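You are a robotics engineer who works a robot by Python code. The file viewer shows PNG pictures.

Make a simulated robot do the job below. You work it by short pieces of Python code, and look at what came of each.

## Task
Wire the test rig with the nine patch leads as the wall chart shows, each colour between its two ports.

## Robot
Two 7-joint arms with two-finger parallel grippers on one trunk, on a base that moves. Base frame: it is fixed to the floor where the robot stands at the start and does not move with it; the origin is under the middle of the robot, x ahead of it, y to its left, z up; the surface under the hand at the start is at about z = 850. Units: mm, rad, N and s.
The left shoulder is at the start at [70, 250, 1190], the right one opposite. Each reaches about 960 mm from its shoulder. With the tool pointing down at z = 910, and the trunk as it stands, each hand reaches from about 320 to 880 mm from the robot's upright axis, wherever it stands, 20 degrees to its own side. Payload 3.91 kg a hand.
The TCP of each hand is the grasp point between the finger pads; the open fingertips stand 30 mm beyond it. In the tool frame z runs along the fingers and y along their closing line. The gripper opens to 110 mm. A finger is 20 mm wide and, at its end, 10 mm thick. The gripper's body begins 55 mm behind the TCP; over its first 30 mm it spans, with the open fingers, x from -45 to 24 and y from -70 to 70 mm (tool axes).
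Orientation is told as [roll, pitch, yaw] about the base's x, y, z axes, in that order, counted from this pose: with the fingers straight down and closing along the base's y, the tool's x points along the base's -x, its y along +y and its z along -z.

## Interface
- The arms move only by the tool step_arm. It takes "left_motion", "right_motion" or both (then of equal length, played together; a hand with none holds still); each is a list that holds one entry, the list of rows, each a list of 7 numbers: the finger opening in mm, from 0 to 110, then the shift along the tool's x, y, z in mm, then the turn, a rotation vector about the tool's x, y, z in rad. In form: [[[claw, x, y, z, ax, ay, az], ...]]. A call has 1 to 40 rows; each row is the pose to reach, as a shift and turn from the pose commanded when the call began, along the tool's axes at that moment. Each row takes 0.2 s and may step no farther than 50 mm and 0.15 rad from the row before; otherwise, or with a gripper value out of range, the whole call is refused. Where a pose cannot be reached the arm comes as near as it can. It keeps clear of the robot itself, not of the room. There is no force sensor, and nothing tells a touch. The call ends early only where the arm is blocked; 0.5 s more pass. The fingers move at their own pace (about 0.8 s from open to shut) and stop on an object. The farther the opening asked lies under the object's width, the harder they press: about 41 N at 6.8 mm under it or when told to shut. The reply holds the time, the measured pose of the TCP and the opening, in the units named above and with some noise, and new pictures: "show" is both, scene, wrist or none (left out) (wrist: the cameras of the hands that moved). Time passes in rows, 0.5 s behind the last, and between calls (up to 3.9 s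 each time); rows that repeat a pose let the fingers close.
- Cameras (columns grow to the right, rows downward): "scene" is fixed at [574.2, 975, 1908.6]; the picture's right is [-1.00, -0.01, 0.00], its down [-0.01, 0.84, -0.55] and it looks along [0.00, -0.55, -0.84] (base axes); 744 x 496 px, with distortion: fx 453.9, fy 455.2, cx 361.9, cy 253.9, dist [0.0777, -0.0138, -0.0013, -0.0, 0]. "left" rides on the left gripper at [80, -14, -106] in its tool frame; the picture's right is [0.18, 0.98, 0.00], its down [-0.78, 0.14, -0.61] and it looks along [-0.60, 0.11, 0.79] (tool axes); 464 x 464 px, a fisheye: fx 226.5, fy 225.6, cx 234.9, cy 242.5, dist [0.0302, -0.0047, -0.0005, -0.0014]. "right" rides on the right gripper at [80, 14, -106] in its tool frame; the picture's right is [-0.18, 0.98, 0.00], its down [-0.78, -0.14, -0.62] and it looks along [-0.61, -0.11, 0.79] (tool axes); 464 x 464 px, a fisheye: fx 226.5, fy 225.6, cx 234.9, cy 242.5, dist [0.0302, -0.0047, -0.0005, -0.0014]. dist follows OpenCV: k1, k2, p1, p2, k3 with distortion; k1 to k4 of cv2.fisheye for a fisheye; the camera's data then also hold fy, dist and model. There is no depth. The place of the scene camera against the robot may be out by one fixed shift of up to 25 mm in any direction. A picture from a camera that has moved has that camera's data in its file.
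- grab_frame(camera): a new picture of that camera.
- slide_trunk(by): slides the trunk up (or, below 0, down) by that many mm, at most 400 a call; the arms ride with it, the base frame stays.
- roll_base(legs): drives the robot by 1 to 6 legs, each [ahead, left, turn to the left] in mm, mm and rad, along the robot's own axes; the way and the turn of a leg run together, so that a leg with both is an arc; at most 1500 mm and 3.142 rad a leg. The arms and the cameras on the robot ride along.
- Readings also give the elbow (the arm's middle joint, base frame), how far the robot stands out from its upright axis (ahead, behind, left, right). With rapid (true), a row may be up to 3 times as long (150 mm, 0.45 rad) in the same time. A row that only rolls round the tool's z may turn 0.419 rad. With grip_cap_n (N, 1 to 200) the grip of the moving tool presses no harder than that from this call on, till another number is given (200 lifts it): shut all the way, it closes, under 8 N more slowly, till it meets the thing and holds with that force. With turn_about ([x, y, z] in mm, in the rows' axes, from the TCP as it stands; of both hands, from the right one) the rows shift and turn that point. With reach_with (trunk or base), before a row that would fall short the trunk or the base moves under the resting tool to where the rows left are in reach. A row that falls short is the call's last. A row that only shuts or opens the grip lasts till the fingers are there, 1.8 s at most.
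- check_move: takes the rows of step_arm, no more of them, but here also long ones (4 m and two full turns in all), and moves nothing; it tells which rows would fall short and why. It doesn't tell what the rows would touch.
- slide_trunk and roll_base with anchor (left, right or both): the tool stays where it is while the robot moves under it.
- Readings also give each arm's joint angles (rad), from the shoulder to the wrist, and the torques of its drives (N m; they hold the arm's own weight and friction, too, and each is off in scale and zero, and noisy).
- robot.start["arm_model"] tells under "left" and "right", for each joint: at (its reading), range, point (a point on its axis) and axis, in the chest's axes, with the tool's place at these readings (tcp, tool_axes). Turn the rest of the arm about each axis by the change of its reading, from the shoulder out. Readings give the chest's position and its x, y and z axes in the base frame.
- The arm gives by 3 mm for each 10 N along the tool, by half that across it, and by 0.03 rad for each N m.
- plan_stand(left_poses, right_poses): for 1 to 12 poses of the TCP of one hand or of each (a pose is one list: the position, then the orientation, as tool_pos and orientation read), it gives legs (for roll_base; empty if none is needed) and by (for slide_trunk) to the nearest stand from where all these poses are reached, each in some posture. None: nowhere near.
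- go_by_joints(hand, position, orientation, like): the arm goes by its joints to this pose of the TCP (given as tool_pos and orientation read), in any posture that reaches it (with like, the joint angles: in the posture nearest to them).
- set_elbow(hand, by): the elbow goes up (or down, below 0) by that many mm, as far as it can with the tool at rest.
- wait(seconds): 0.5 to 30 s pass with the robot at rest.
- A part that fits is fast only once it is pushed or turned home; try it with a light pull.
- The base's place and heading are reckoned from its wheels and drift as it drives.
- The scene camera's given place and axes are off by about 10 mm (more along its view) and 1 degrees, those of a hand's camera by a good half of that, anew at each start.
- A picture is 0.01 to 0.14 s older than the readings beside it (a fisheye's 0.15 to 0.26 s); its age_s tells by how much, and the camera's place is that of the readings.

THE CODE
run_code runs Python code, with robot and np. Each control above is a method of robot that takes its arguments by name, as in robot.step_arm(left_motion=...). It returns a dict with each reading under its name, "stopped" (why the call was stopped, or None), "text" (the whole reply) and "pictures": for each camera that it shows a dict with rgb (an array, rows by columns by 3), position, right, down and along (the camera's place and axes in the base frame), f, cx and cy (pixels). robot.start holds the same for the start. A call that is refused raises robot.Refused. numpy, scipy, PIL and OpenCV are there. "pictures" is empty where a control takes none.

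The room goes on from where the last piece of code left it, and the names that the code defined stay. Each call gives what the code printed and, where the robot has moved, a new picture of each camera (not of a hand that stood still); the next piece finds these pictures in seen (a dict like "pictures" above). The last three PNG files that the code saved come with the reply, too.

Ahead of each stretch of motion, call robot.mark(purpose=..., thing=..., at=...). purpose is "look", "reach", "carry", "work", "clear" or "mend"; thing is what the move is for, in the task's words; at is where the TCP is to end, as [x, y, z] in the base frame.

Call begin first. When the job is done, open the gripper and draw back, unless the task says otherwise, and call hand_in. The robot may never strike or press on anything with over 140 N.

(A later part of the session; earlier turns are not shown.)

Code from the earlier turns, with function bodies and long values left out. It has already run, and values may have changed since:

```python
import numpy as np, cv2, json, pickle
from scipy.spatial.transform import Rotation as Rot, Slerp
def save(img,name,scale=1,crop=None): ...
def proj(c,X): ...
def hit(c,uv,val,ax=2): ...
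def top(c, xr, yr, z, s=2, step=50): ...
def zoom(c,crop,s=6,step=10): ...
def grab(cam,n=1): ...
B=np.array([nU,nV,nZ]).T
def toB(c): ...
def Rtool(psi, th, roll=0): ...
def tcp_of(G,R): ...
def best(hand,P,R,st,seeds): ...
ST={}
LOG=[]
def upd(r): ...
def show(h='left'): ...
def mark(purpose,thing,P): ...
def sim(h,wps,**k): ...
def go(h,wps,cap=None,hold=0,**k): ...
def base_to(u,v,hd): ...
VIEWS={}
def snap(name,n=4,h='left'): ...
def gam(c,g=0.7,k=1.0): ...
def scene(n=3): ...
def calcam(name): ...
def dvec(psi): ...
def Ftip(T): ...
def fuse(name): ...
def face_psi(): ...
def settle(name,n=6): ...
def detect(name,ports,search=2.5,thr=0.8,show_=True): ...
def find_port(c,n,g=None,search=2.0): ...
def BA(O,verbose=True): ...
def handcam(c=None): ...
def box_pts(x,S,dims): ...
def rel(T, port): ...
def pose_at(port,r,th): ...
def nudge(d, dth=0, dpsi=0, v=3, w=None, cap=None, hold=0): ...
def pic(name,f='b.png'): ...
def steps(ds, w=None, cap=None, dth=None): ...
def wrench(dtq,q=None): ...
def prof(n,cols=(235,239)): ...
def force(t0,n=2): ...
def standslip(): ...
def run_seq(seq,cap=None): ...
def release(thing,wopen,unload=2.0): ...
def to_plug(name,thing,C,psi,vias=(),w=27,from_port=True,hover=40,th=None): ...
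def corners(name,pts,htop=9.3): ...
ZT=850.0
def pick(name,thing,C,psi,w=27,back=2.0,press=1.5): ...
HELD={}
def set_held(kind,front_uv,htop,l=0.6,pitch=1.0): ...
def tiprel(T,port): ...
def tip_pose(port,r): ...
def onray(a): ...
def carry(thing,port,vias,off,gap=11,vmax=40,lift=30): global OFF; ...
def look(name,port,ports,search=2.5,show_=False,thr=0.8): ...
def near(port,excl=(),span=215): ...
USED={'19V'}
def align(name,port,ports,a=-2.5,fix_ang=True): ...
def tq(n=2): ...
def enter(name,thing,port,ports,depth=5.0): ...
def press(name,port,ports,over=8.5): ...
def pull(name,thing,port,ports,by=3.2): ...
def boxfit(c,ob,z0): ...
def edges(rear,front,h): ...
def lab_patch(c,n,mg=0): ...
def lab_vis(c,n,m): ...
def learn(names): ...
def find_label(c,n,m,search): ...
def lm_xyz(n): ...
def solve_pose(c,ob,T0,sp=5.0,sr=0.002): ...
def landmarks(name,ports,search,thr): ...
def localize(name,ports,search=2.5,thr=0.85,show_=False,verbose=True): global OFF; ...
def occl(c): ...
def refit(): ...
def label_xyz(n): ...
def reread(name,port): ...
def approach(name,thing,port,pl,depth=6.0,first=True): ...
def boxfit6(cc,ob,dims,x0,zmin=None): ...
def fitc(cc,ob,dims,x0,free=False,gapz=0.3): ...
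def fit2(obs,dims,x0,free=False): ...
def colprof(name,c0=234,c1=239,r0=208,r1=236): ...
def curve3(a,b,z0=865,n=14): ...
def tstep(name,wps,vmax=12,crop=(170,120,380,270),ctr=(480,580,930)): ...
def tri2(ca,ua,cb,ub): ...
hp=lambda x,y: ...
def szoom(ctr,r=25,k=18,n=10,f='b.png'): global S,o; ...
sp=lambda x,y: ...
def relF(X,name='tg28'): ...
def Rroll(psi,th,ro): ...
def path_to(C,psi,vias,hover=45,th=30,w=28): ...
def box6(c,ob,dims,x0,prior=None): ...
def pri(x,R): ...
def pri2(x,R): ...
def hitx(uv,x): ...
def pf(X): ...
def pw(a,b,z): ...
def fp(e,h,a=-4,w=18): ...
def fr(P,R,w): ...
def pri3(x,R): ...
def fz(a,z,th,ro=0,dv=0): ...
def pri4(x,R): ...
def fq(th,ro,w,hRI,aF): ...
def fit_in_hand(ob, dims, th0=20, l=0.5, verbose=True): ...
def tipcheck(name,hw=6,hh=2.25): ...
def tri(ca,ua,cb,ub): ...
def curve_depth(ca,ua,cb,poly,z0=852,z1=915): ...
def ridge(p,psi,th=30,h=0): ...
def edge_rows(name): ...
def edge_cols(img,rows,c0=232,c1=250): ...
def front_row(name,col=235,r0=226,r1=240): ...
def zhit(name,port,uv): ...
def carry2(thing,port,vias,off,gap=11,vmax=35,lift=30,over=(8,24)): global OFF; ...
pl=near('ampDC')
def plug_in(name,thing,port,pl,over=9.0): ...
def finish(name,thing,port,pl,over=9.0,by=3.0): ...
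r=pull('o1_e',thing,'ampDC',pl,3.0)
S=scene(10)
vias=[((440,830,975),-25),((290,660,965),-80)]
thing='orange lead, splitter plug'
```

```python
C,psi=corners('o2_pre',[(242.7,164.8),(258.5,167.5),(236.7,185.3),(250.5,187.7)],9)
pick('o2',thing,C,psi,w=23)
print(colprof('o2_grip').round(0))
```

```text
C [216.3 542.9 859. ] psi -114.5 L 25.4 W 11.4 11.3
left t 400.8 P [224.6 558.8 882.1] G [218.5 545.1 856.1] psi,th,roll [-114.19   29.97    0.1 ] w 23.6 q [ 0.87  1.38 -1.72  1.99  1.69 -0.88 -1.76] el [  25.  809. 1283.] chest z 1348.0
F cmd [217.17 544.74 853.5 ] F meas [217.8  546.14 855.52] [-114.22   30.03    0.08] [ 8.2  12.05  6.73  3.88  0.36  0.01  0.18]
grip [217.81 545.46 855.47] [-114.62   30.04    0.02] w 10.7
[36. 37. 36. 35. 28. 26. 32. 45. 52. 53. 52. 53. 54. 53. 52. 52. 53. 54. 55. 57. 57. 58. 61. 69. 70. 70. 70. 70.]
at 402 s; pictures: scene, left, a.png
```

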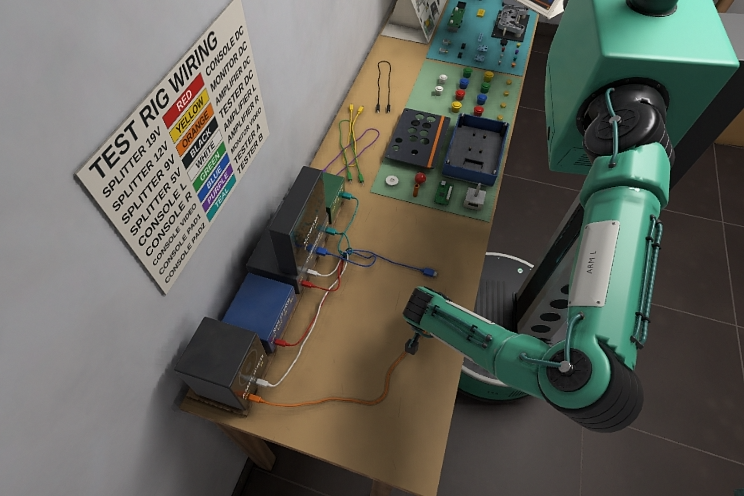

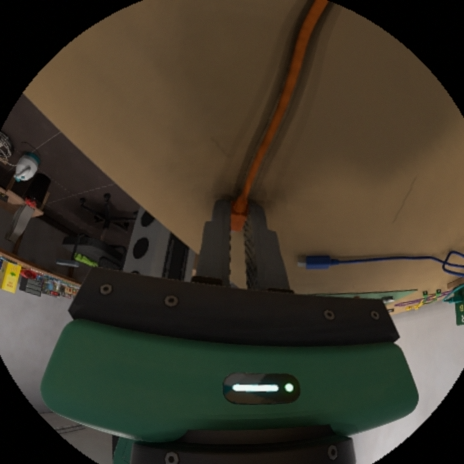

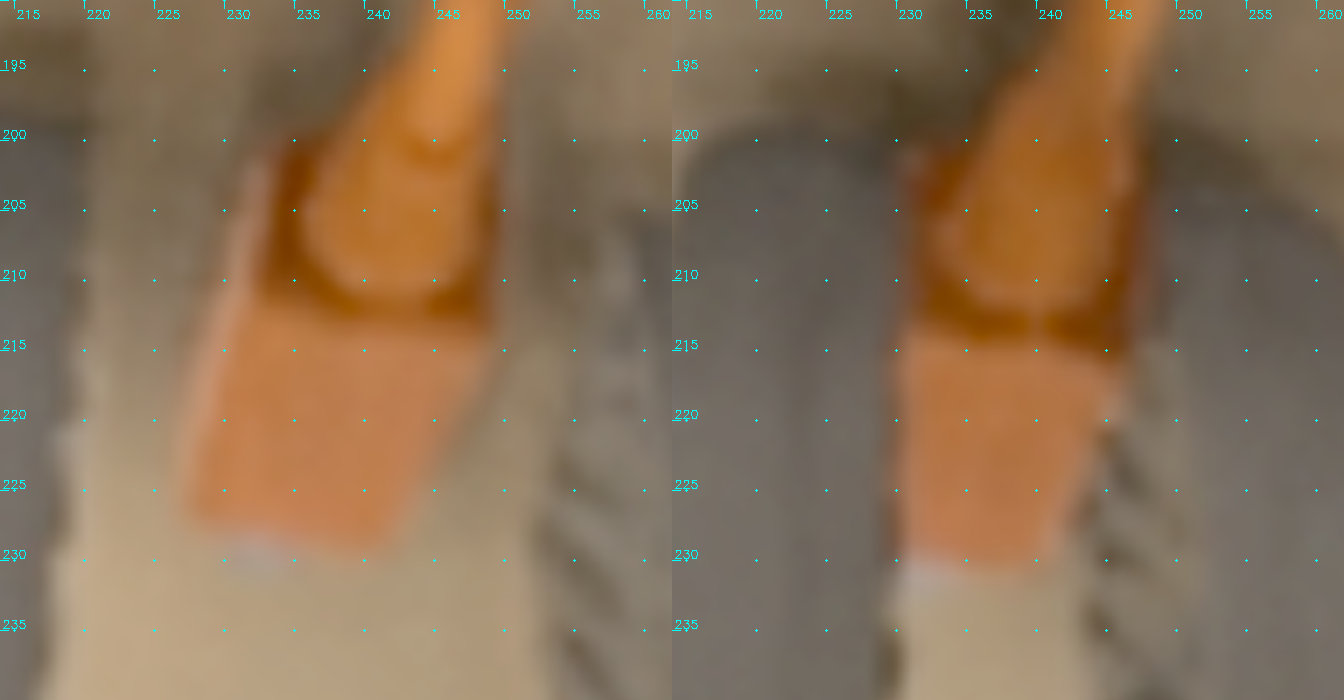

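```python
set_held('DC',(236,230.4),3.3,pitch=1)
fuse('o2_grip')
carry2(thing,'9V',[((305,595,925),-70),((440,670,935),-22)],(3.7,2.2,0),over=(18,16))
pl=near('9V'); r=look('o2_a','9V',pl,5,True); pic('o2_a')
```

```text
shoulder a 18.4 tip [27.14  0.6  -1.65] slope 0.46
sim rows 22 q end [ 0.73  1.12 -1.17  1.62  0.94 -0.72  0.49] min margin 0.48 err 0.0
left t 406.6 P [522.8 689.2 917.1] G [538.3 689.3 891.4] psi,th,roll [ 0.43 31.11 -0.05] w 10.8 q [ 0.98  1.15 -1.5   1.63  0.95 -0.63  0.61] el [ 110.  793. 1246.] chest z 1347.0
o2_a n 12 median 0.05 max 1.03 ['#monDC'] OFF [ 3.6  1.8 -0.2] drot [-0.0003  0.0001 -0.0002]
  tip [-11.83   1.3    4.68] off ray [ 1.3  -0.82] ang [ 0.02 31.1  -0.05] w 10.8
at 407 s; pictures: scene, left, ports.png, b.png
```

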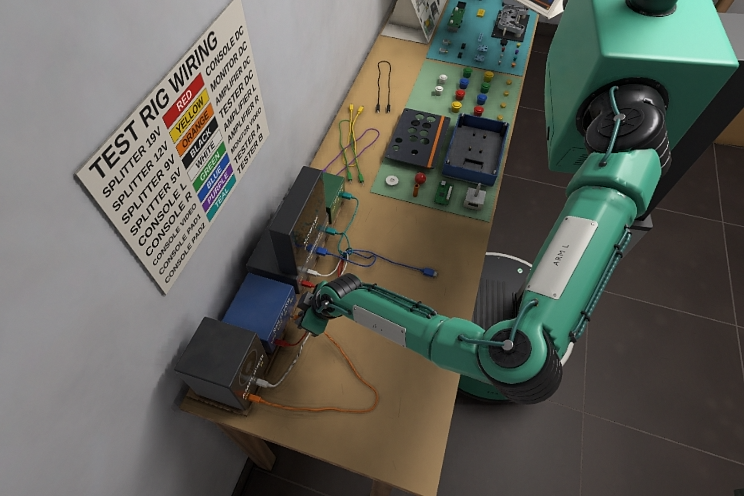

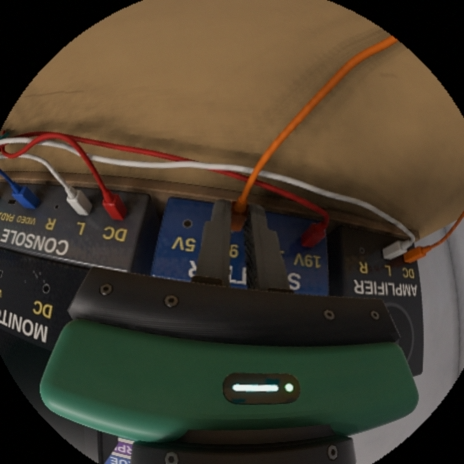

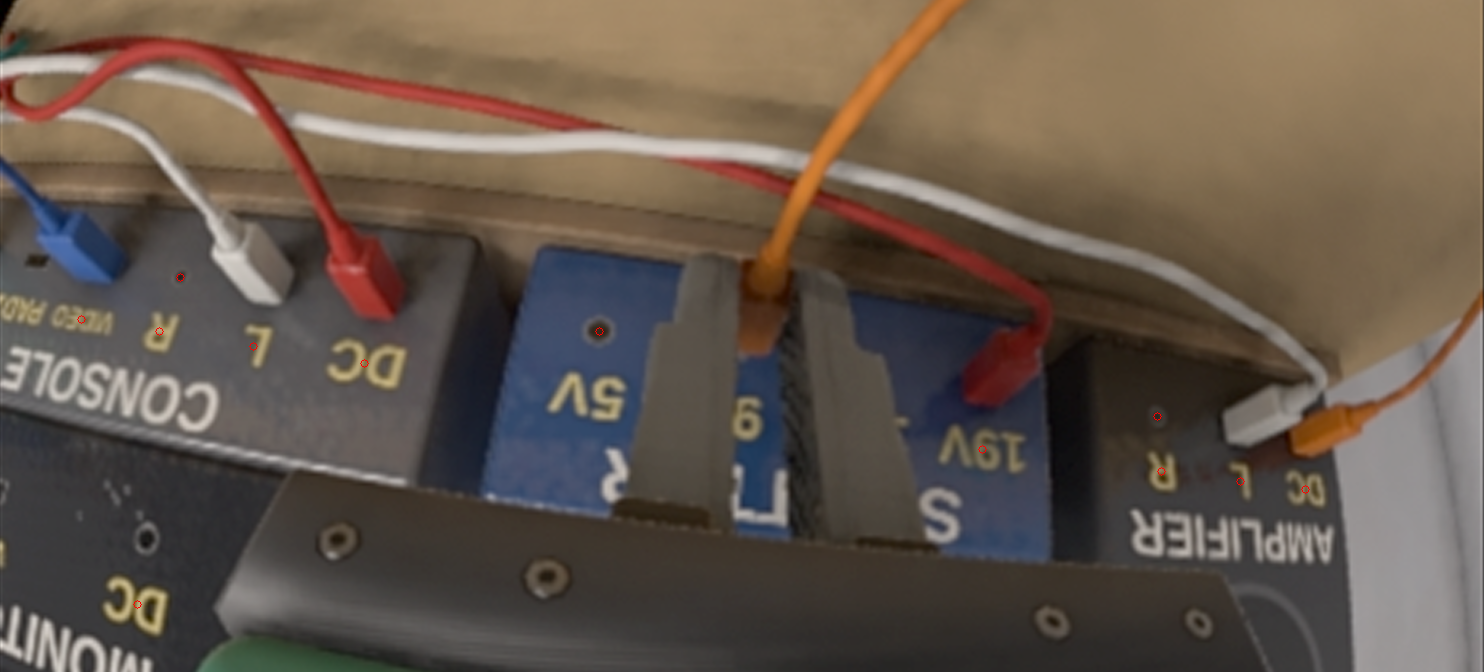

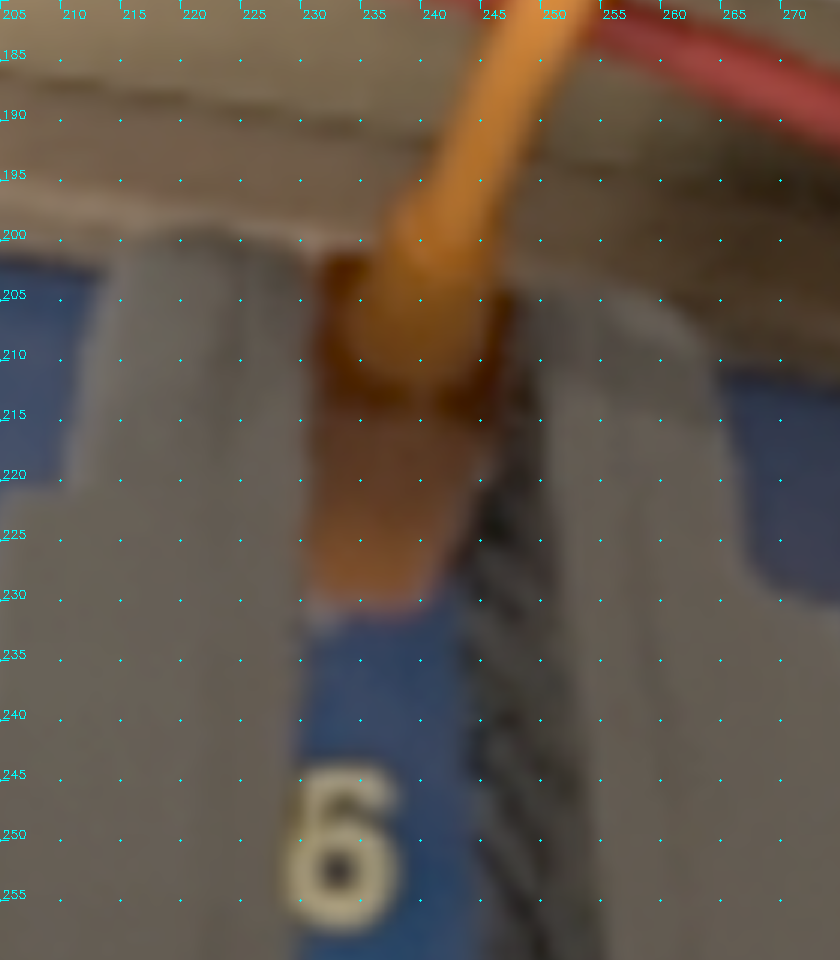

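```python
ok=plug_in('o2',thing,'9V',pl)
```

```text
o2_b n 12 median 0.07 max 1.06 ['#monDC'] OFF [3.  2.1 0.3] drot [-0.0016 -0.0001 -0.0008]
  tip [-1.62  0.21  0.89] off ray [0.21 0.14] ang [ 0.04 30.86 -0.04] w 10.4
o2_c n 12 median 0.08 max 1.12 ['#monDC'] OFF [ 2.8  2.  -0.3] drot [-0.001  -0.0001 -0.002 ]
  tip [2.52 0.17 0.81] off ray [0.17 1.98] ang [ 0.12 30.81  0.02] w 10.4
  force [ 6.6 -0.2 -2.1]
o2_d n 11 median 0.07 max 1.19 ['#monDC'] OFF [ 3.7  1.7 -0.6] drot [-0.0002  0.     -0.0003]
  tip [7.7  0.17 0.79] off ray [0.17 4.36] ang [ 0.08 30.26 -0.02] w 10.4
  expected home 7.0 force [16.7  1.  -2. ]
o2_e n 12 median 0.04 max 1.21 ['#monDC'] OFF [ 3.9  2.  -0.5] drot [ 0.0008 -0.      0.0002]
  tip [7.65 0.15 0.87] off ray [0.15 4.43] ang [ 0.05 31.21 -0.03] w 10.4
  moved by -0.05 force [-4.6 -0.8  1.6]
HOLDS
True {'ampDC', '9V', 'conL', '19V', 'PAD2', 'conV', 'tB', 'ampL', 'conDC'}
at 413 s; pictures: scene, left, b.png
```

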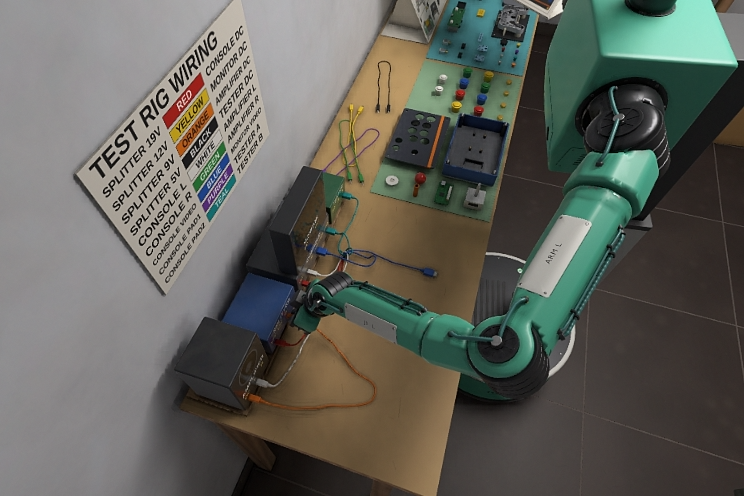

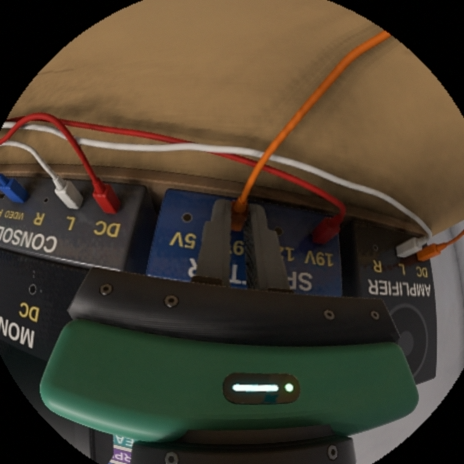

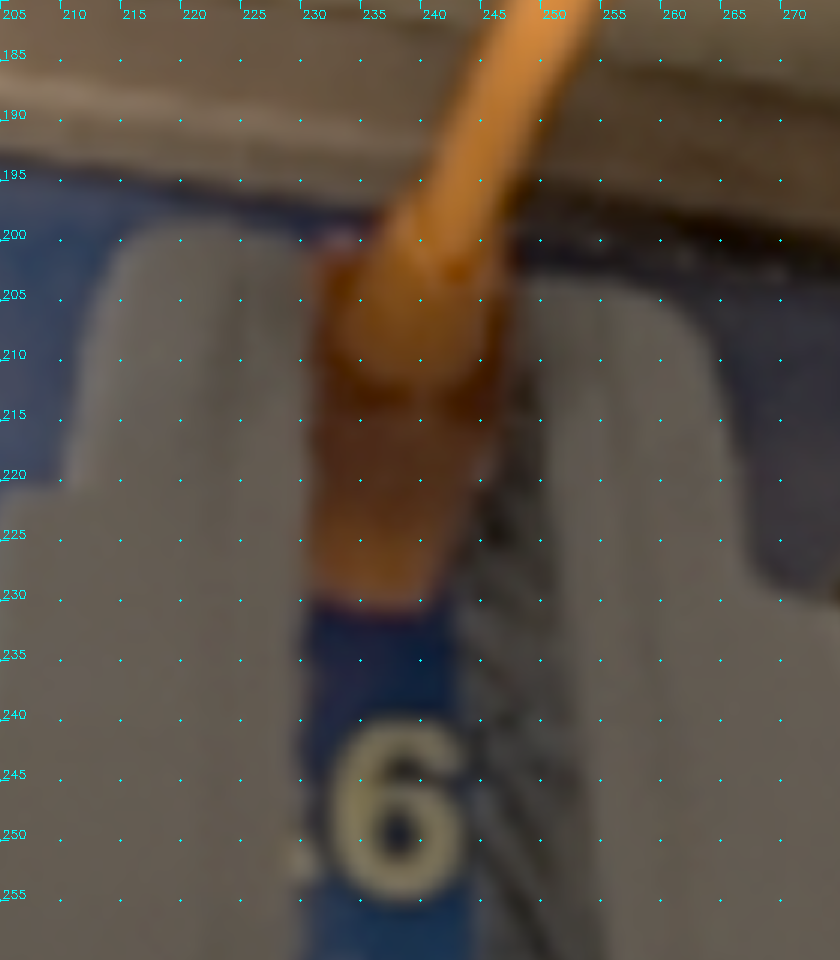

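```python
S=scene(20)
save(top(gam(S),(480,740),(-480,260),ZT+3,2.0,20),'a.png')
p=proj(S,[(620,20,853)])[0].round().astype(int); print(p)
save(zoom(gam(S),(p[0]-30,p[1]-45,p[0]+35,p[1]+50),11,0),'b.png')
save(zoom(gam(VIEWS['t0B_e'],0.6,1.0),(0,135,190,260),7,10),'c.png')
```

```text
[356 139]
at 413 s; pictures: a.png, b.png, c.png
```

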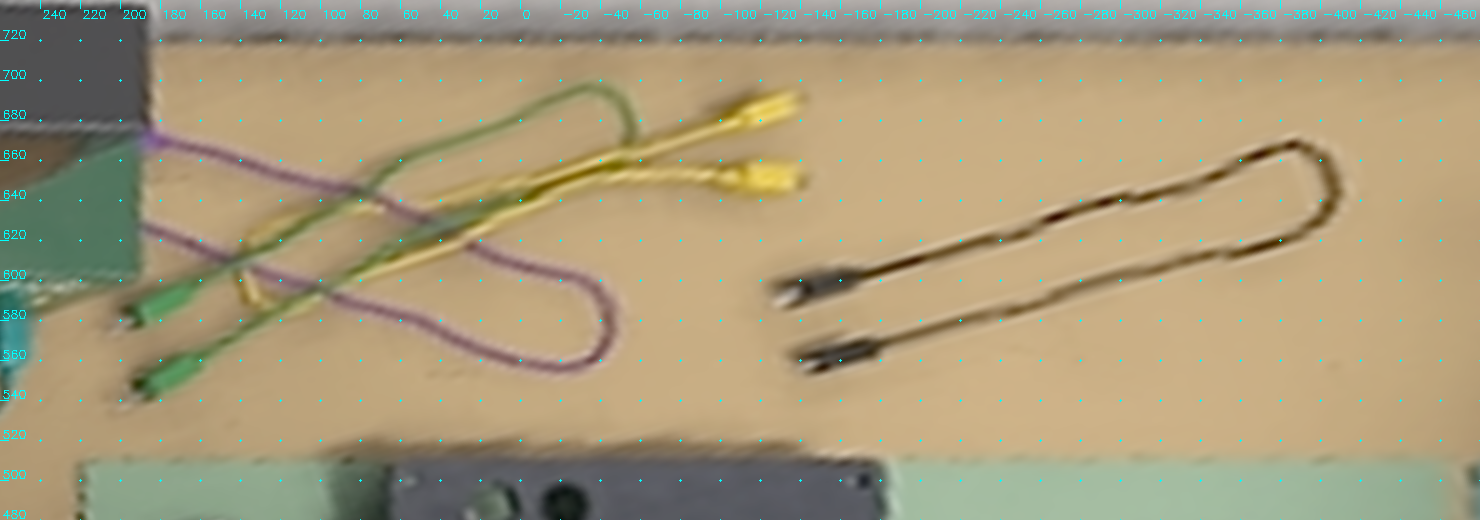

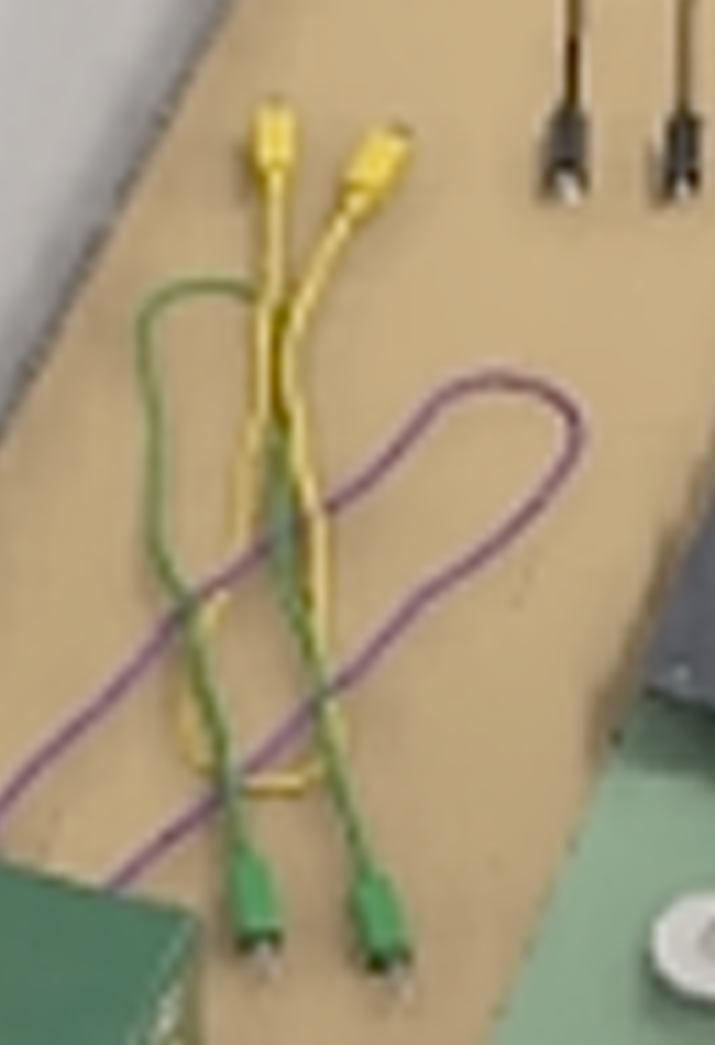

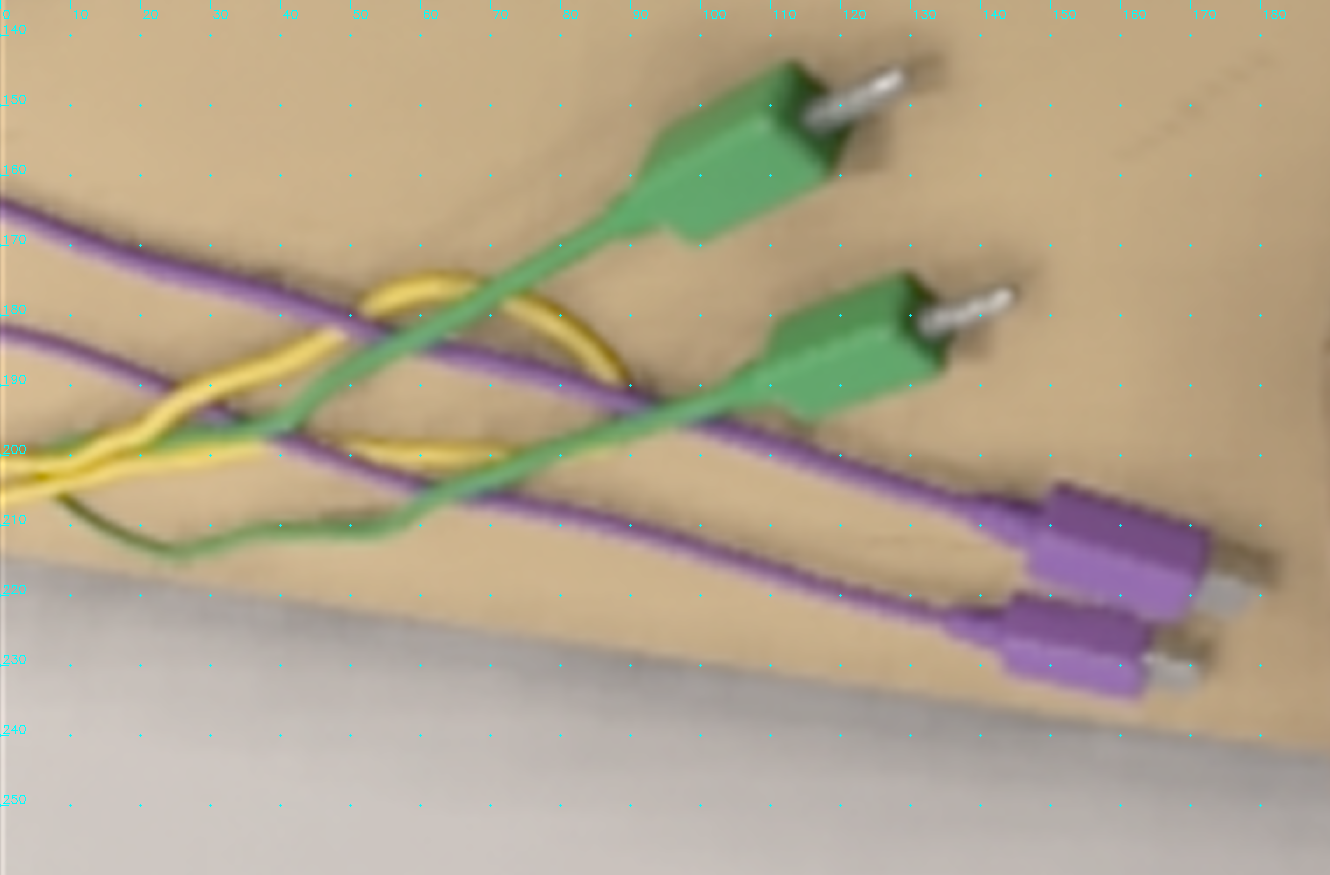

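```python
import itertools,time
def gp(u,v,psi,z=855,th=30): R=Rtool(psi,th); return tcp_of([u,v,z],R),R
POSES={'Y2':gp(687,-122,-65),'Y1':gp(652,-122,-90),'G1':gp(553,182,118),'G2':gp(590,186,118),'P1':gp(632,205,70),'P2':gp(668,195,80),'K1':gp(560,-155,104),'K2':gp(597,-145,104),
 'ampR':gp(563,827,0,885),'12V':gp(563,727,0,885),'tA':gp(563,313,0,885),'monV':gp(563,467,0,962),'bA':gp(275,438,-180),'Ghi':gp(600,110,60,1200)}
def seedfor(n):
    psi={'Y2':-65,'Y1':-90,'G1':118,'G2':118,'P1':70,'P2':80,'K1':104,'K2':104,'bA':-180,'Ghi':60}.get(n,0)
    return [np.array([0.8,0.6,-1.3,1.5,0.5,-1.2,np.clip(1.0+np.radians(psi),-2.8,2.8)]),np.array([0.7,0.2,-0.9,1.3,0.3,-1.2,np.clip(0.8+np.radians(psi),-2.8,2.8)])]
t_=time.time(); res=[]
for st in itertools.product([-10],[-130,-60,10,80],[-0.3,0.0,0.2],[1200,1300]):
    m={}
    for n,(P_,R_) in POSES.items():
        q,ep,er,mm,el=best('left',P_,R_,st,seedfor(n)); m[n]=round(mm.min(),2) if ep<2 and er<.02 else -round(ep/100+er,2)
    res.append((min(m.values()),st,m))
    if time.time()-t_>50: break
for r_ in sorted(res,key=lambda r:-r[0])[:10]: print(r_[1],{k:float(v) for k,v in r_[2].items()})
print(time.time()-t_)
```

```text
(-10, -60, 0.0, 1200) {'Y2': 0.64, 'Y1': 0.65, 'G1': -0.1, 'G2': 0.0, 'P1': 0.31, 'P2': 0.3, 'K1': 0.0, 'K2': 0.1, 'ampR': 0.42, '12V': 1.06, 'tA': 0.45, 'monV': 0.62, 'bA': 0.34, 'Ghi': 0.27}
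(-10, -60, -0.3, 1300) {'Y2': 1.0, 'Y1': 0.92, 'G1': -0.03, 'G2': 0.0, 'P1': 0.33, 'P2': 0.31, 'K1': -0.13, 'K2': 0.0, 'ampR': -0.05, '12V': 0.87, 'tA': 0.43, 'monV': 0.58, 'bA': 0.26, 'Ghi': 0.19}
(-10, -60, 0.0, 1300) {'Y2': 0.59, 'Y1': 0.59, 'G1': 0.03, 'G2': 0.1, 'P1': 0.33, 'P2': 0.32, 'K1': 0.06, 'K2': -0.13, 'ampR': -0.19, '12V': 0.92, 'tA': 0.58, 'monV': 0.69, 'bA': 0.32, 'Ghi': 0.33}
(-10, -60, -0.3, 1200) {'Y2': 0.88, 'Y1': 0.82, 'G1': -0.18, 'G2': -0.11, 'P1': 0.27, 'P2': 0.26, 'K1': -0.25, 'K2': -0.15, 'ampR': 0.5, '12V': 0.66, 'tA': 0.29, 'monV': 0.51, 'bA': 0.21, 'Ghi': 0.13}
(-10, 10, -0.3, 1300) {'Y2': 0.85, 'Y1': 0.86, 'G1': -0.26, 'G2': -0.07, 'P1': 0.27, 'P2': 0.26, 'K1': 0.01, 'K2': 0.09, 'ampR': 0.83, '12V': 0.77, 'tA': 0.36, 'monV': 0.44, 'bA': 0.41, 'Ghi': 0.24}
(-10, 10, -0.3, 1200) {'Y2': 0.86, 'Y1': 0.82, 'G1': -0.29, 'G2': -0.22, 'P1': 0.24, 'P2': 0.25, 'K1': -0.19, 'K2': -0.08, 'ampR': 0.69, '12V': 0.65, 'tA': 0.23, 'monV': 0.37, 'bA': 0.25, 'Ghi': 0.18}
(-10, -130, -0.3, 1200) {'Y2': 0.84, 'Y1': 0.83, 'G1': -0.06, 'G2': 0.01, 'P1': 0.32, 'P2': 0.29, 'K1': -0.27, 'K2': -0.17, 'ampR': -0.55, '12V': 0.75, 'tA': 0.4, 'monV': 0.52, 'bA': 0.01, 'Ghi': 0.06}
(-10, -130, 0.0, 1200) {'Y2': 0.79, 'Y1': 0.77, 'G1': 0.0, 'G2': 0.1, 'P1': 0.34, 'P2': 0.32, 'K1': -0.06, 'K2': 0.06, 'ampR': -0.66, '12V': 0.69, 'tA': 0.53, 'monV': 0.77, 'bA': 0.14, 'Ghi': 0.25}
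(-10, -130, 0.2, 1200) {'Y2': 0.5, 'Y1': 0.5, 'G1': 0.11, 'G2': 0.21, 'P1': 0.37, 'P2': 0.35, 'K1': 0.04, 'K2': -0.07, 'ampR': -0.72, '12V': 0.46, 'tA': 0.67, 'monV': 0.89, 'bA': 0.16, 'Ghi': 0.32}
(-10, -130, -0.3, 1300) {'Y2': 0.97, 'Y1': 0.93, 'G1': 0.05, 'G2': 0.12, 'P1': 0.42, 'P2': 0.37, 'K1': -0.17, 'K2': 0.0, 'ampR': -0.86, '12V': 0.53, 'tA': 0.52, 'monV': 0.63, 'bA': 0.04, 'Ghi': 0.13}
52.55768918991089
at 413 s; pictures: none, as the robot has not moved
```

```python
POSES={'Y2':gp(687,-122,-65),'G1':gp(553,182,108),'G2':gp(590,186,108),'K1':gp(560,-155,94),'K2':gp(597,-145,94),'ampR':gp(563,827,0,885),'Yp':gp(670,-20,-72)}
t_=time.time(); res=[]
for st in itertools.product([-10],[-40,-10,20],[-0.15,0.0,0.15],[1260,1300,1340]):
    m={}
    for n,(P_,R_) in POSES.items():
        q,ep,er,mm,el=best('left',P_,R_,st,seedfor(n if n!='Yp' else 'Y2')[:1]); m[n]=(round(mm.min(),2) if ep<2 and er<.02 else -round(ep/100+er,2),int(mm.argmin()),round(q[3],1))
    res.append((min(v[0] for v in m.values()),st,m))
for r_ in sorted(res,key=lambda r:-r[0])[:10]: print(r_[1],' '.join('%s %.2f/%d/%.1f'%(k,*v) for k,v in r_[2].items()))
print(time.time()-t_)
S=scene(6); save(zoom(gam(S),(440,0,744,330),3,20),'a.png')
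c=grab('right',3)[0]; save(zoom(gam(c,0.6),(0,0,464,464),2,0),'b.png')
```

```text
(-10, -40, -0.15, 1340) Y2 0.72/1/1.2 G1 0.08/5/1.5 G2 0.13/5/1.4 K1 0.11/5/0.8 K2 0.18/1/0.7 ampR 0.07/3/0.1 Yp 0.94/1/1.4
(-10, -10, -0.15, 1340) Y2 0.65/1/1.2 G1 0.06/5/1.5 G2 0.11/5/1.4 K1 0.11/1/0.6 K2 0.05/1/0.4 ampR 0.57/3/0.6 Yp 0.88/1/1.3
(-10, -40, -0.15, 1300) Y2 0.75/1/1.3 G1 0.04/6/1.6 G2 0.12/6/1.5 K1 0.10/5/0.9 K2 0.14/5/0.8 ampR 0.43/3/0.5 Yp 0.98/1/1.4
(-10, -40, 0.0, 1260) Y2 0.57/1/1.2 G1 0.04/6/1.5 G2 0.13/6/1.4 K1 0.06/1/0.8 K2 0.01/1/0.6 ampR 0.48/3/0.5 Yp 0.79/1/1.3
(-10, -40, -0.15, 1260) Y2 0.78/1/1.4 G1 0.00/6/1.7 G2 0.06/6/1.5 K1 0.06/6/1.0 K2 0.15/5/0.9 ampR 0.56/3/0.6 Yp 0.93/5/1.5
(-10, -10, -0.15, 1300) Y2 0.69/1/1.2 G1 0.00/6/1.6 G2 0.08/6/1.4 K1 0.11/5/0.8 K2 0.13/1/0.6 ampR 0.69/3/0.7 Yp 0.92/1/1.4
(-10, -10, -0.15, 1260) Y2 0.71/1/1.3 G1 -0.04/6/1.6 G2 0.02/6/1.5 K1 0.11/6/0.9 K2 0.14/5/0.7 ampR 0.61/4/0.8 Yp 0.93/5/1.5
(-10, 20, -0.15, 1260) Y2 0.65/1/1.2 G1 -0.06/6/1.6 G2 0.00/6/1.5 K1 0.09/1/0.7 K2 0.05/1/0.5 ampR 0.53/4/1.0 Yp 0.88/1/1.4
(-10, 20, -0.15, 1300) Y2 0.62/1/1.2 G1 0.00/6/1.5 G2 0.05/6/1.4 K1 0.04/1/0.6 K2 -0.25/1/0.4 ampR 0.63/4/0.9 Yp 0.86/1/1.4
(-10, -40, 0.0, 1300) Y2 0.54/1/1.1 G1 0.11/6/1.5 G2 0.17/5/1.3 K1 0.02/1/0.7 K2 -0.39/1/0.4 ampR 0.30/3/0.3 Yp 0.77/1/1.3
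20.965294122695923
at 413 s; pictures: a.png, b.png
```

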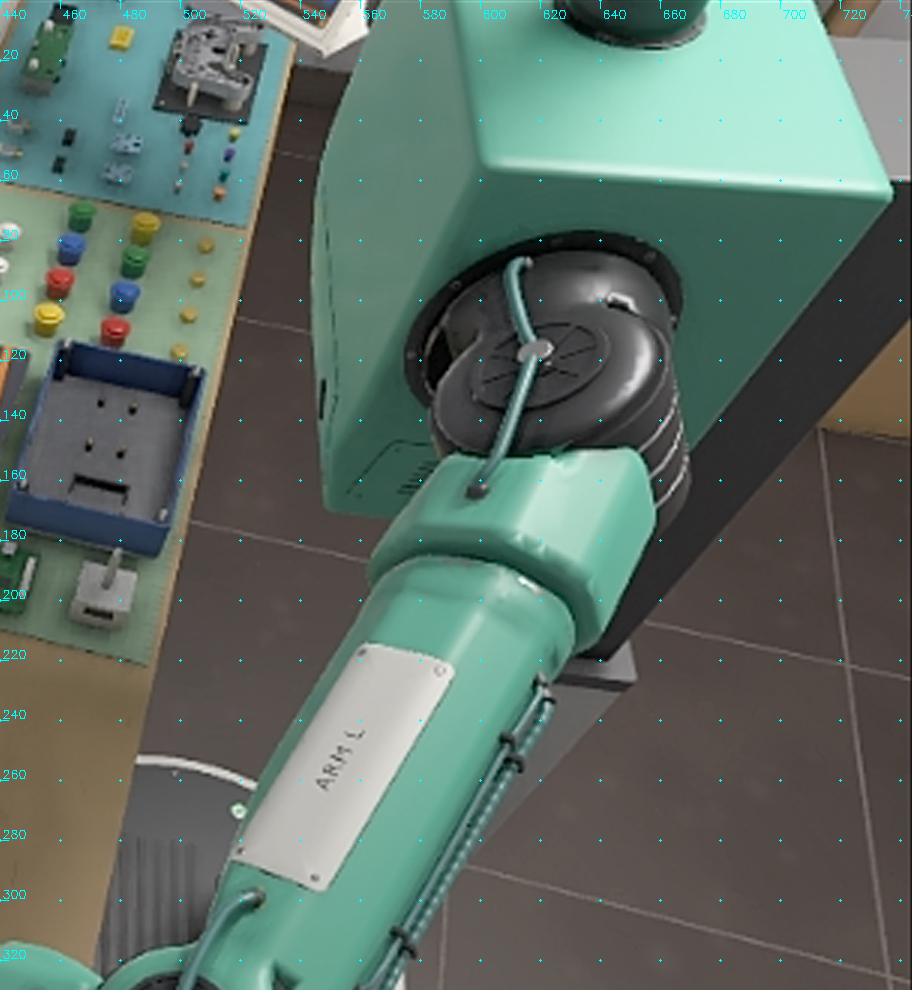

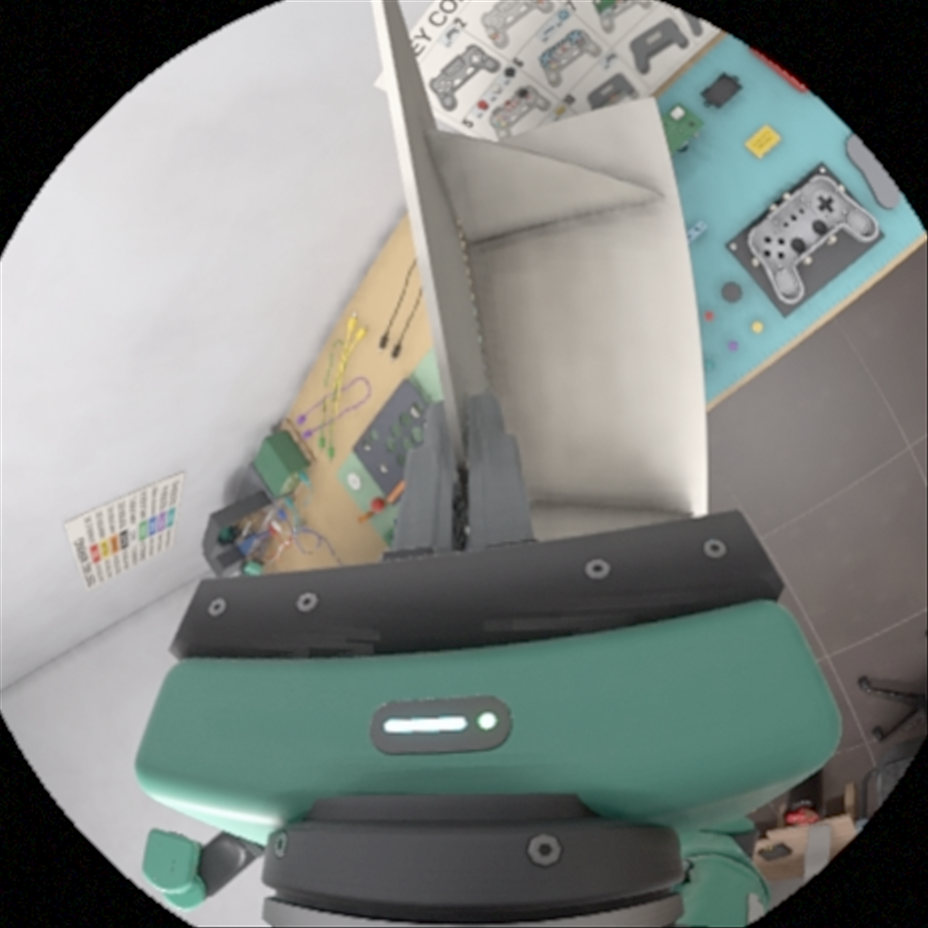

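```python
def pose_base(P_,R_):
    Rb=B@R_@np.diag([-1,1,-1]).T; return [*(B@P_).round(1).tolist(),*Rot.from_matrix(Rb).as_euler('xyz').round(4).tolist()]
print(pose_base(ST['left']['P'],ST['left']['R']),LOG[-1]['left_tool_pos'],LOG[-1]['left_orientation'])
POSES.update({'P2':gp(668,195,80),'tA':gp(563,313,0,885),'monV':gp(563,467,0,962),'bA':gp(275,438,-180)})
r=robot.plan_stand(left_poses=[pose_base(*v) for v in POSES.values()]); print(r['text'][:600])
cr_=toB(grab('right',2)[0])
print('chair',hit(cr_,[(432,343),(438,368)],60).round(0),'trolley',hit(cr_,[(400,412)],400).round(0),hit(cr_,[(400,412)],800).round(0))
cc=calcam('o2_grip'); save(zoom(gam(VIEWS['o2_grip'],0.55,1.2),(0,100,230,330),4.5,20),'a.png')
```

```text
[720.9, 504.2, 912.8, -0.0007, -0.5447, -0.2817] [717.4, 503.5, 912.3] [-0.002, -0.544, -0.283]
legs: [[75.0, -150.0, 0.0], [0.0, 0.0, -0.524]]
by: -100.0
chair [[-1171.  -370.    60.]
 [-1492.  -341.    60.]] trolley [[-1502.    -7.   400.]] [[-866. -236.  800.]]
at 413 s; pictures: scene, a.png
```

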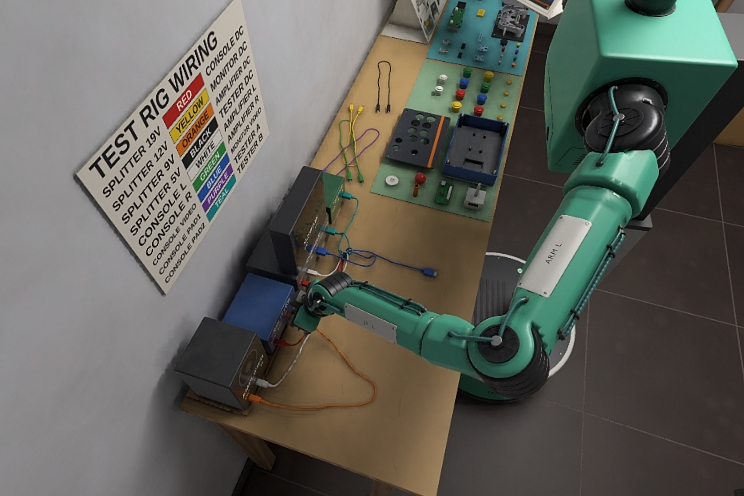

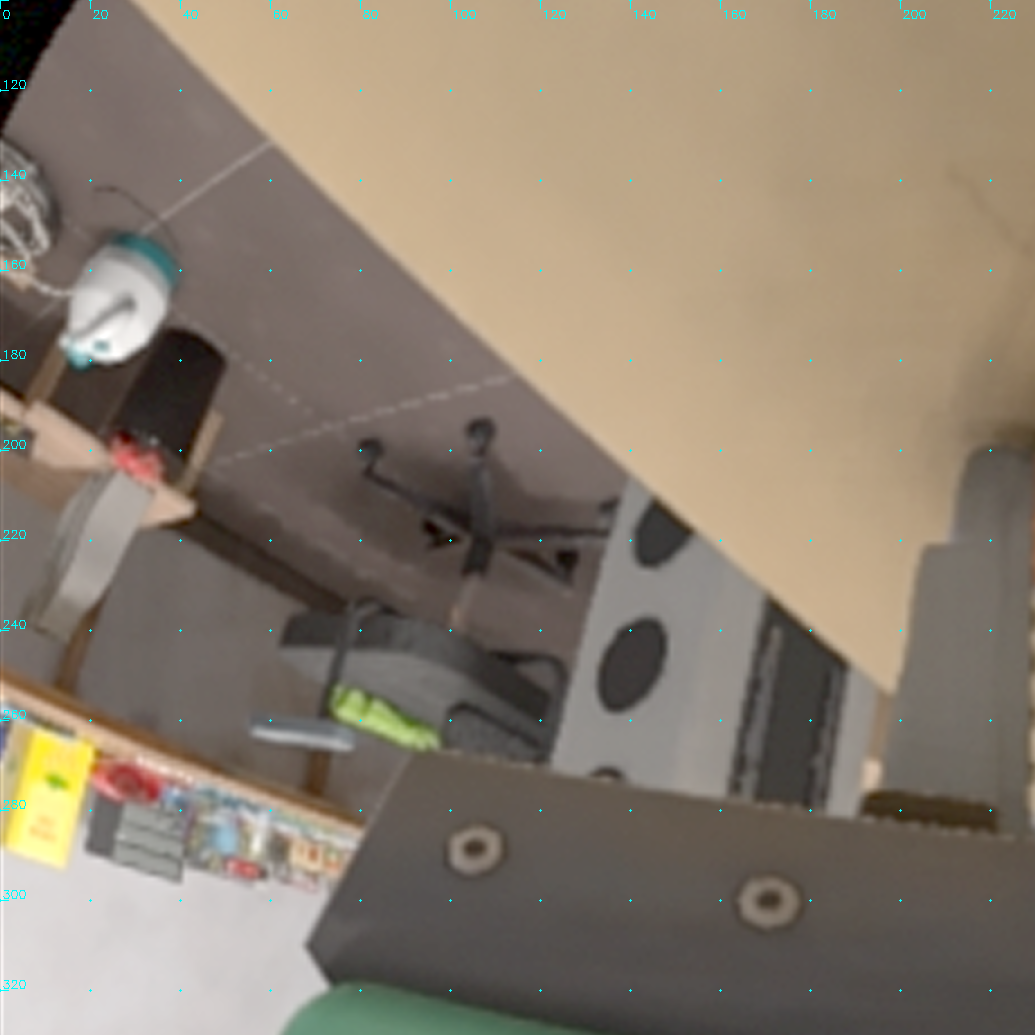

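```python
PS={k:POSES[k] for k in('G1','K1','K2','ampR','bA','tA')}
t_=time.time(); res=[]
for st in itertools.product([30,70],[-90,-50,-10],[-0.25,-0.1,0.05],[1300,1347]):
    m={}
    for n,(P_,R_) in PS.items():
        q,ep,er,mm,el=best('left',P_,R_,st,seedfor(n)[:1]); m[n]=(round(mm.min(),2) if ep<2 and er<.02 else -round(ep/100+er,2),int(mm.argmin()),round(q[3],1))
    res.append((min(v[0] for v in m.values()),st,m))
for r_ in sorted(res,key=lambda r:-r[0])[:10]: print(r_[1],' '.join('%s %.2f/%d/%.1f'%(k,*v) for k,v in r_[2].items()))
cc=calcam('o1_pre'); print(hit(cc,[(100,208),(122,225)],0).round(0), hit(cc,[(100,208),(122,225)],400).round(0))
```

```text
(30, -50, -0.1, 1347) G1 0.03/5/1.6 K1 0.04/5/0.9 K2 0.12/5/0.8 ampR 0.31/3/0.3 bA 0.36/6/1.9 tA 0.49/3/2.0
(70, -90, 0.05, 1300) G1 0.05/6/1.7 K1 0.03/5/1.2 K2 0.07/5/1.1 ampR 0.07/3/0.1 bA 0.27/6/2.0 tA 0.43/3/2.1
(30, -50, 0.05, 1300) G1 0.06/6/1.6 K1 0.05/1/0.9 K2 0.02/1/0.7 ampR 0.44/3/0.5 bA 0.36/6/2.0 tA 0.49/3/2.0
(30, -50, -0.1, 1300) G1 0.00/6/1.7 K1 0.05/5/1.1 K2 0.10/5/0.9 ampR 0.54/3/0.6 bA 0.36/6/2.0 tA 0.41/3/2.1
(30, -10, -0.1, 1300) G1 0.00/6/1.7 K1 0.07/5/0.9 K2 0.12/5/0.8 ampR 0.69/4/0.9 bA 0.42/3/2.1 tA 0.38/3/2.1
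(30, -10, -0.1, 1347) G1 0.00/5/1.6 K1 0.08/1/0.7 K2 0.05/1/0.6 ampR 0.70/3/0.7 bA 0.48/6/2.0 tA 0.46/3/2.0
(70, -50, 0.05, 1300) G1 0.00/6/1.7 K1 0.03/5/1.0 K2 0.07/5/0.9 ampR 0.64/3/0.7 bA 0.38/6/2.1 tA 0.39/3/2.1
(70, -50, 0.05, 1347) G1 0.00/5/1.6 K1 0.03/5/0.9 K2 0.04/1/0.8 ampR 0.48/3/0.5 bA 0.37/6/2.0 tA 0.48/3/2.0
(70, -50, -0.1, 1300) G1 -0.05/5/1.8 K1 -0.04/5/1.2 K2 0.05/6/1.1 ampR 0.69/4/0.7 bA 0.39/6/2.1 tA 0.31/3/2.2
(70, -10, -0.1, 1347) G1 -0.05/5/1.7 K1 0.00/5/0.9 K2 0.08/5/0.8 ampR 0.79/4/0.9 bA 0.44/3/2.1 tA 0.37/3/2.1
[[ -953. -1499.     0.]
 [ -810. -1862.     0.]] [[-479. -696.  400.]
 [-395. -909.  400.]]
at 413 s; pictures: none, as the robot has not moved
```

```python
PS={'G1':gp(553,182,114),'K1':gp(560,-155,100),'K2':gp(597,-145,100),'5V':gp(563,655,0,885),'tDC':gp(563,349,0,885),'Y2':gp(687,-122,-65)}
res=[]
for st in itertools.product([-10],[-230,-180,-130],[-0.15,0.0,0.155],[1300,1347]):
    m={}
    for n,(P_,R_) in PS.items():
        q,ep,er,mm,el=best('left',P_,R_,st,seedfor(n)[:1]); m[n]=(round(mm.min(),2) if ep<2 and er<.02 else -round(ep/100+er,2),int(mm.argmin()),round(q[3],1))
    res.append((min(v[0] for v in m.values()),st,m))
for r_ in sorted(res,key=lambda r:-r[0])[:8]: print(r_[1],' '.join('%s %.2f/%d/%.1f'%(k,*v) for k,v in r_[2].items()))
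PS={'P1':gp(632,205,70),'P2':gp(668,195,80),'Y2':gp(672,-15,-72),'Y1':gp(585,0,-90),'Ghi':gp(600,110,40,1200)}
for zc in (1347,1280,1220):
    print(zc,' '.join('%s %.2f/%d/%.1f'%(n,*(lambda q,ep,er,mm,el:(mm.min() if ep<2 and er<.02 else -ep/100-er,mm.argmin(),q[3]))(*best('left',P_,R_,(-10,157,0.155,zc),seedfor(n)))) for n,(P_,R_) in PS.items()))
```

```text
(-10, -180, 0.155, 1300) G1 0.20/5/1.3 K1 0.12/5/1.0 K2 0.16/1/0.8 5V 0.46/3/0.5 tDC 0.89/3/1.6 Y2 0.60/1/1.1
(-10, -180, 0.0, 1300) G1 0.19/5/1.5 K1 0.10/5/1.1 K2 0.14/5/1.0 5V 0.64/3/0.7 tDC 0.79/3/1.7 Y2 0.82/1/1.3
(-10, -130, 0.0, 1300) G1 0.15/6/1.5 K1 0.09/5/1.0 K2 0.14/5/0.9 5V 0.93/3/1.0 tDC 0.71/3/1.8 Y2 0.72/1/1.2
(-10, -130, 0.0, 1347) G1 0.14/5/1.4 K1 0.09/5/0.9 K2 0.18/5/0.7 5V 0.82/3/0.9 tDC 0.78/3/1.7 Y2 0.68/1/1.1
(-10, -180, 0.0, 1347) G1 0.19/5/1.4 K1 0.07/5/1.0 K2 0.14/5/0.9 5V 0.46/3/0.5 tDC 0.87/3/1.6 Y2 0.77/1/1.2
(-10, -180, 0.155, 1347) G1 0.20/5/1.2 K1 0.14/5/0.8 K2 0.09/1/0.6 5V 0.07/3/0.1 tDC 0.97/3/1.5 Y2 0.55/1/1.0
(-10, -130, -0.15, 1347) G1 0.14/5/1.5 K1 0.02/5/1.1 K2 0.09/5/1.0 5V 0.85/4/0.9 tDC 0.71/3/1.8 Y2 0.89/1/1.3
(-10, -180, -0.15, 1347) G1 0.20/5/1.5 K1 0.01/5/1.2 K2 0.08/5/1.1 5V 0.56/3/0.6 tDC 0.80/3/1.7 Y2 0.98/1/1.3
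1347 P1 0.21/1/0.8 P2 -0.61/1/0.2 Y2 0.02/1/0.4 Y1 0.24/1/0.9 Ghi 0.23/1/1.4
1280 P1 0.27/1/1.0 P2 0.09/1/0.6 Y2 0.13/1/0.7 Y1 0.29/1/1.1 Ghi 0.23/1/1.3
1220 P1 0.27/5/1.1 P2 0.15/1/0.8 Y2 0.17/1/0.8 Y1 0.32/1/1.2 Ghi 0.23/1/1.3
at 413 s; pictures: none, as the robot has not moved
```

```python
P1_base=ST['base'].copy(); P1_chest=ST['chest'].copy(); P1_cax=ST['cax'].copy()
leg=base_to(-10,-145,0.0); print(leg)
release(thing,21)
thing='yellow lead'
s=ST['left']; Rv=Rtool(-35,30)
mark('reach',thing,tcp_of([687,-122,855],Rtool(-65,30)))
go('left',[(s['P']-8*dvec(0)+[0,0,32],s['R'],None,18),(tcp_of([445,630,1000],Rv),Rv,24)]); show()
r=upd(robot.roll_base(legs=[list(map(float,leg))])); print(r['stopped'],ST['base'],ST['chest'].round(1)); show(); standslip()
```

```text
[-22.43827611738865, -300.56339845693407, -0.15599999999999997]
left t 416.4 P [ 431.1  639.4 1025.5] G [443.4 630.9 999.5] psi,th,roll [-34.84  29.79   0.2 ] w 23.4 q [ 1.11  1.42 -1.5   1.96  1.49 -0.73 -0.28] el [  25.  817. 1316.] chest z 1350.0
None [ -55.7   -141.3     -0.287] [ -11.  -152.2 1348.9]
left t 418.9 P [ 502.5  252.9 1025.3] G [513.3 242.7 999.3] psi,th,roll [-43.83  29.79   0.4 ] w 23.4 q [ 1.11  1.42 -1.5   1.96  1.49 -0.73 -0.27] el [ 129.  492. 1319.] chest z 1349.0
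stand shift px 0.45 0.17 ncc 0.97 w 2.6
at 419 s; pictures: scene, right, left
```

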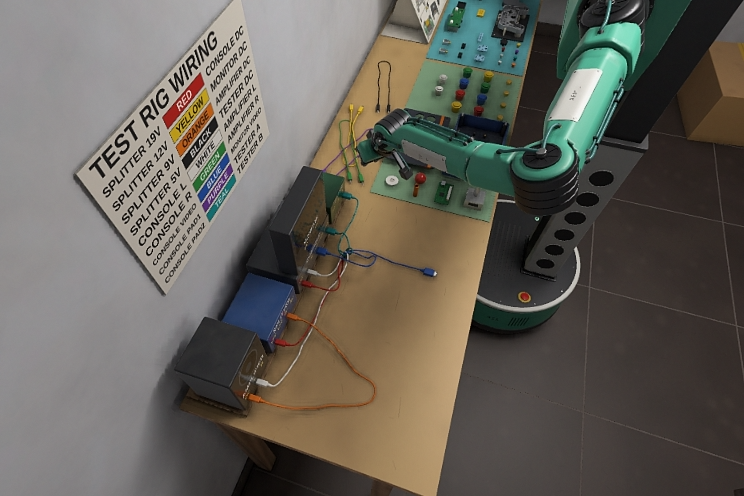

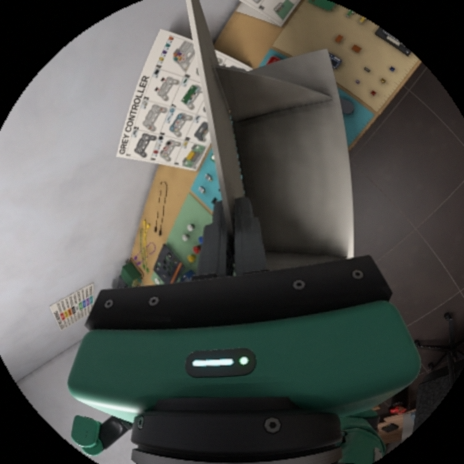

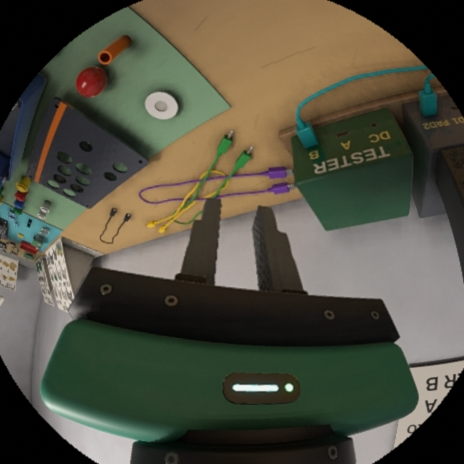

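```python
c=snap('p2_a',5)
Rv=Rtool(-65,30)
wps=[(tcp_of([638,-15,905],Rv),Rv,24)]
sim('left',wps); go('left',wps); show()
c=settle('weave1',10); fuse('weave1')
save(zoom(gam(c,0.6),(0,0,464,464),2.2,50),'a.png')
save(zoom(gam(c,0.6),(150,20,340,260),5,10),'b.png')
```

```text
sim rows 9 q end [ 1.01  0.68 -1.39  1.49  1.36 -0.87 -0.42] min margin 0.57 err 0.0
left t 421.2 P [628.7  -1.2 930.1] G [634.9 -14.8 904.1] psi,th,roll [-64.97  29.91  -0.2 ] w 23.4 q [ 1.1   0.7  -1.54  1.52  1.41 -0.78 -0.37] el [ 345.  344. 1209.] chest z 1348.0
at 422 s; pictures: scene, left, a.png, b.png
```

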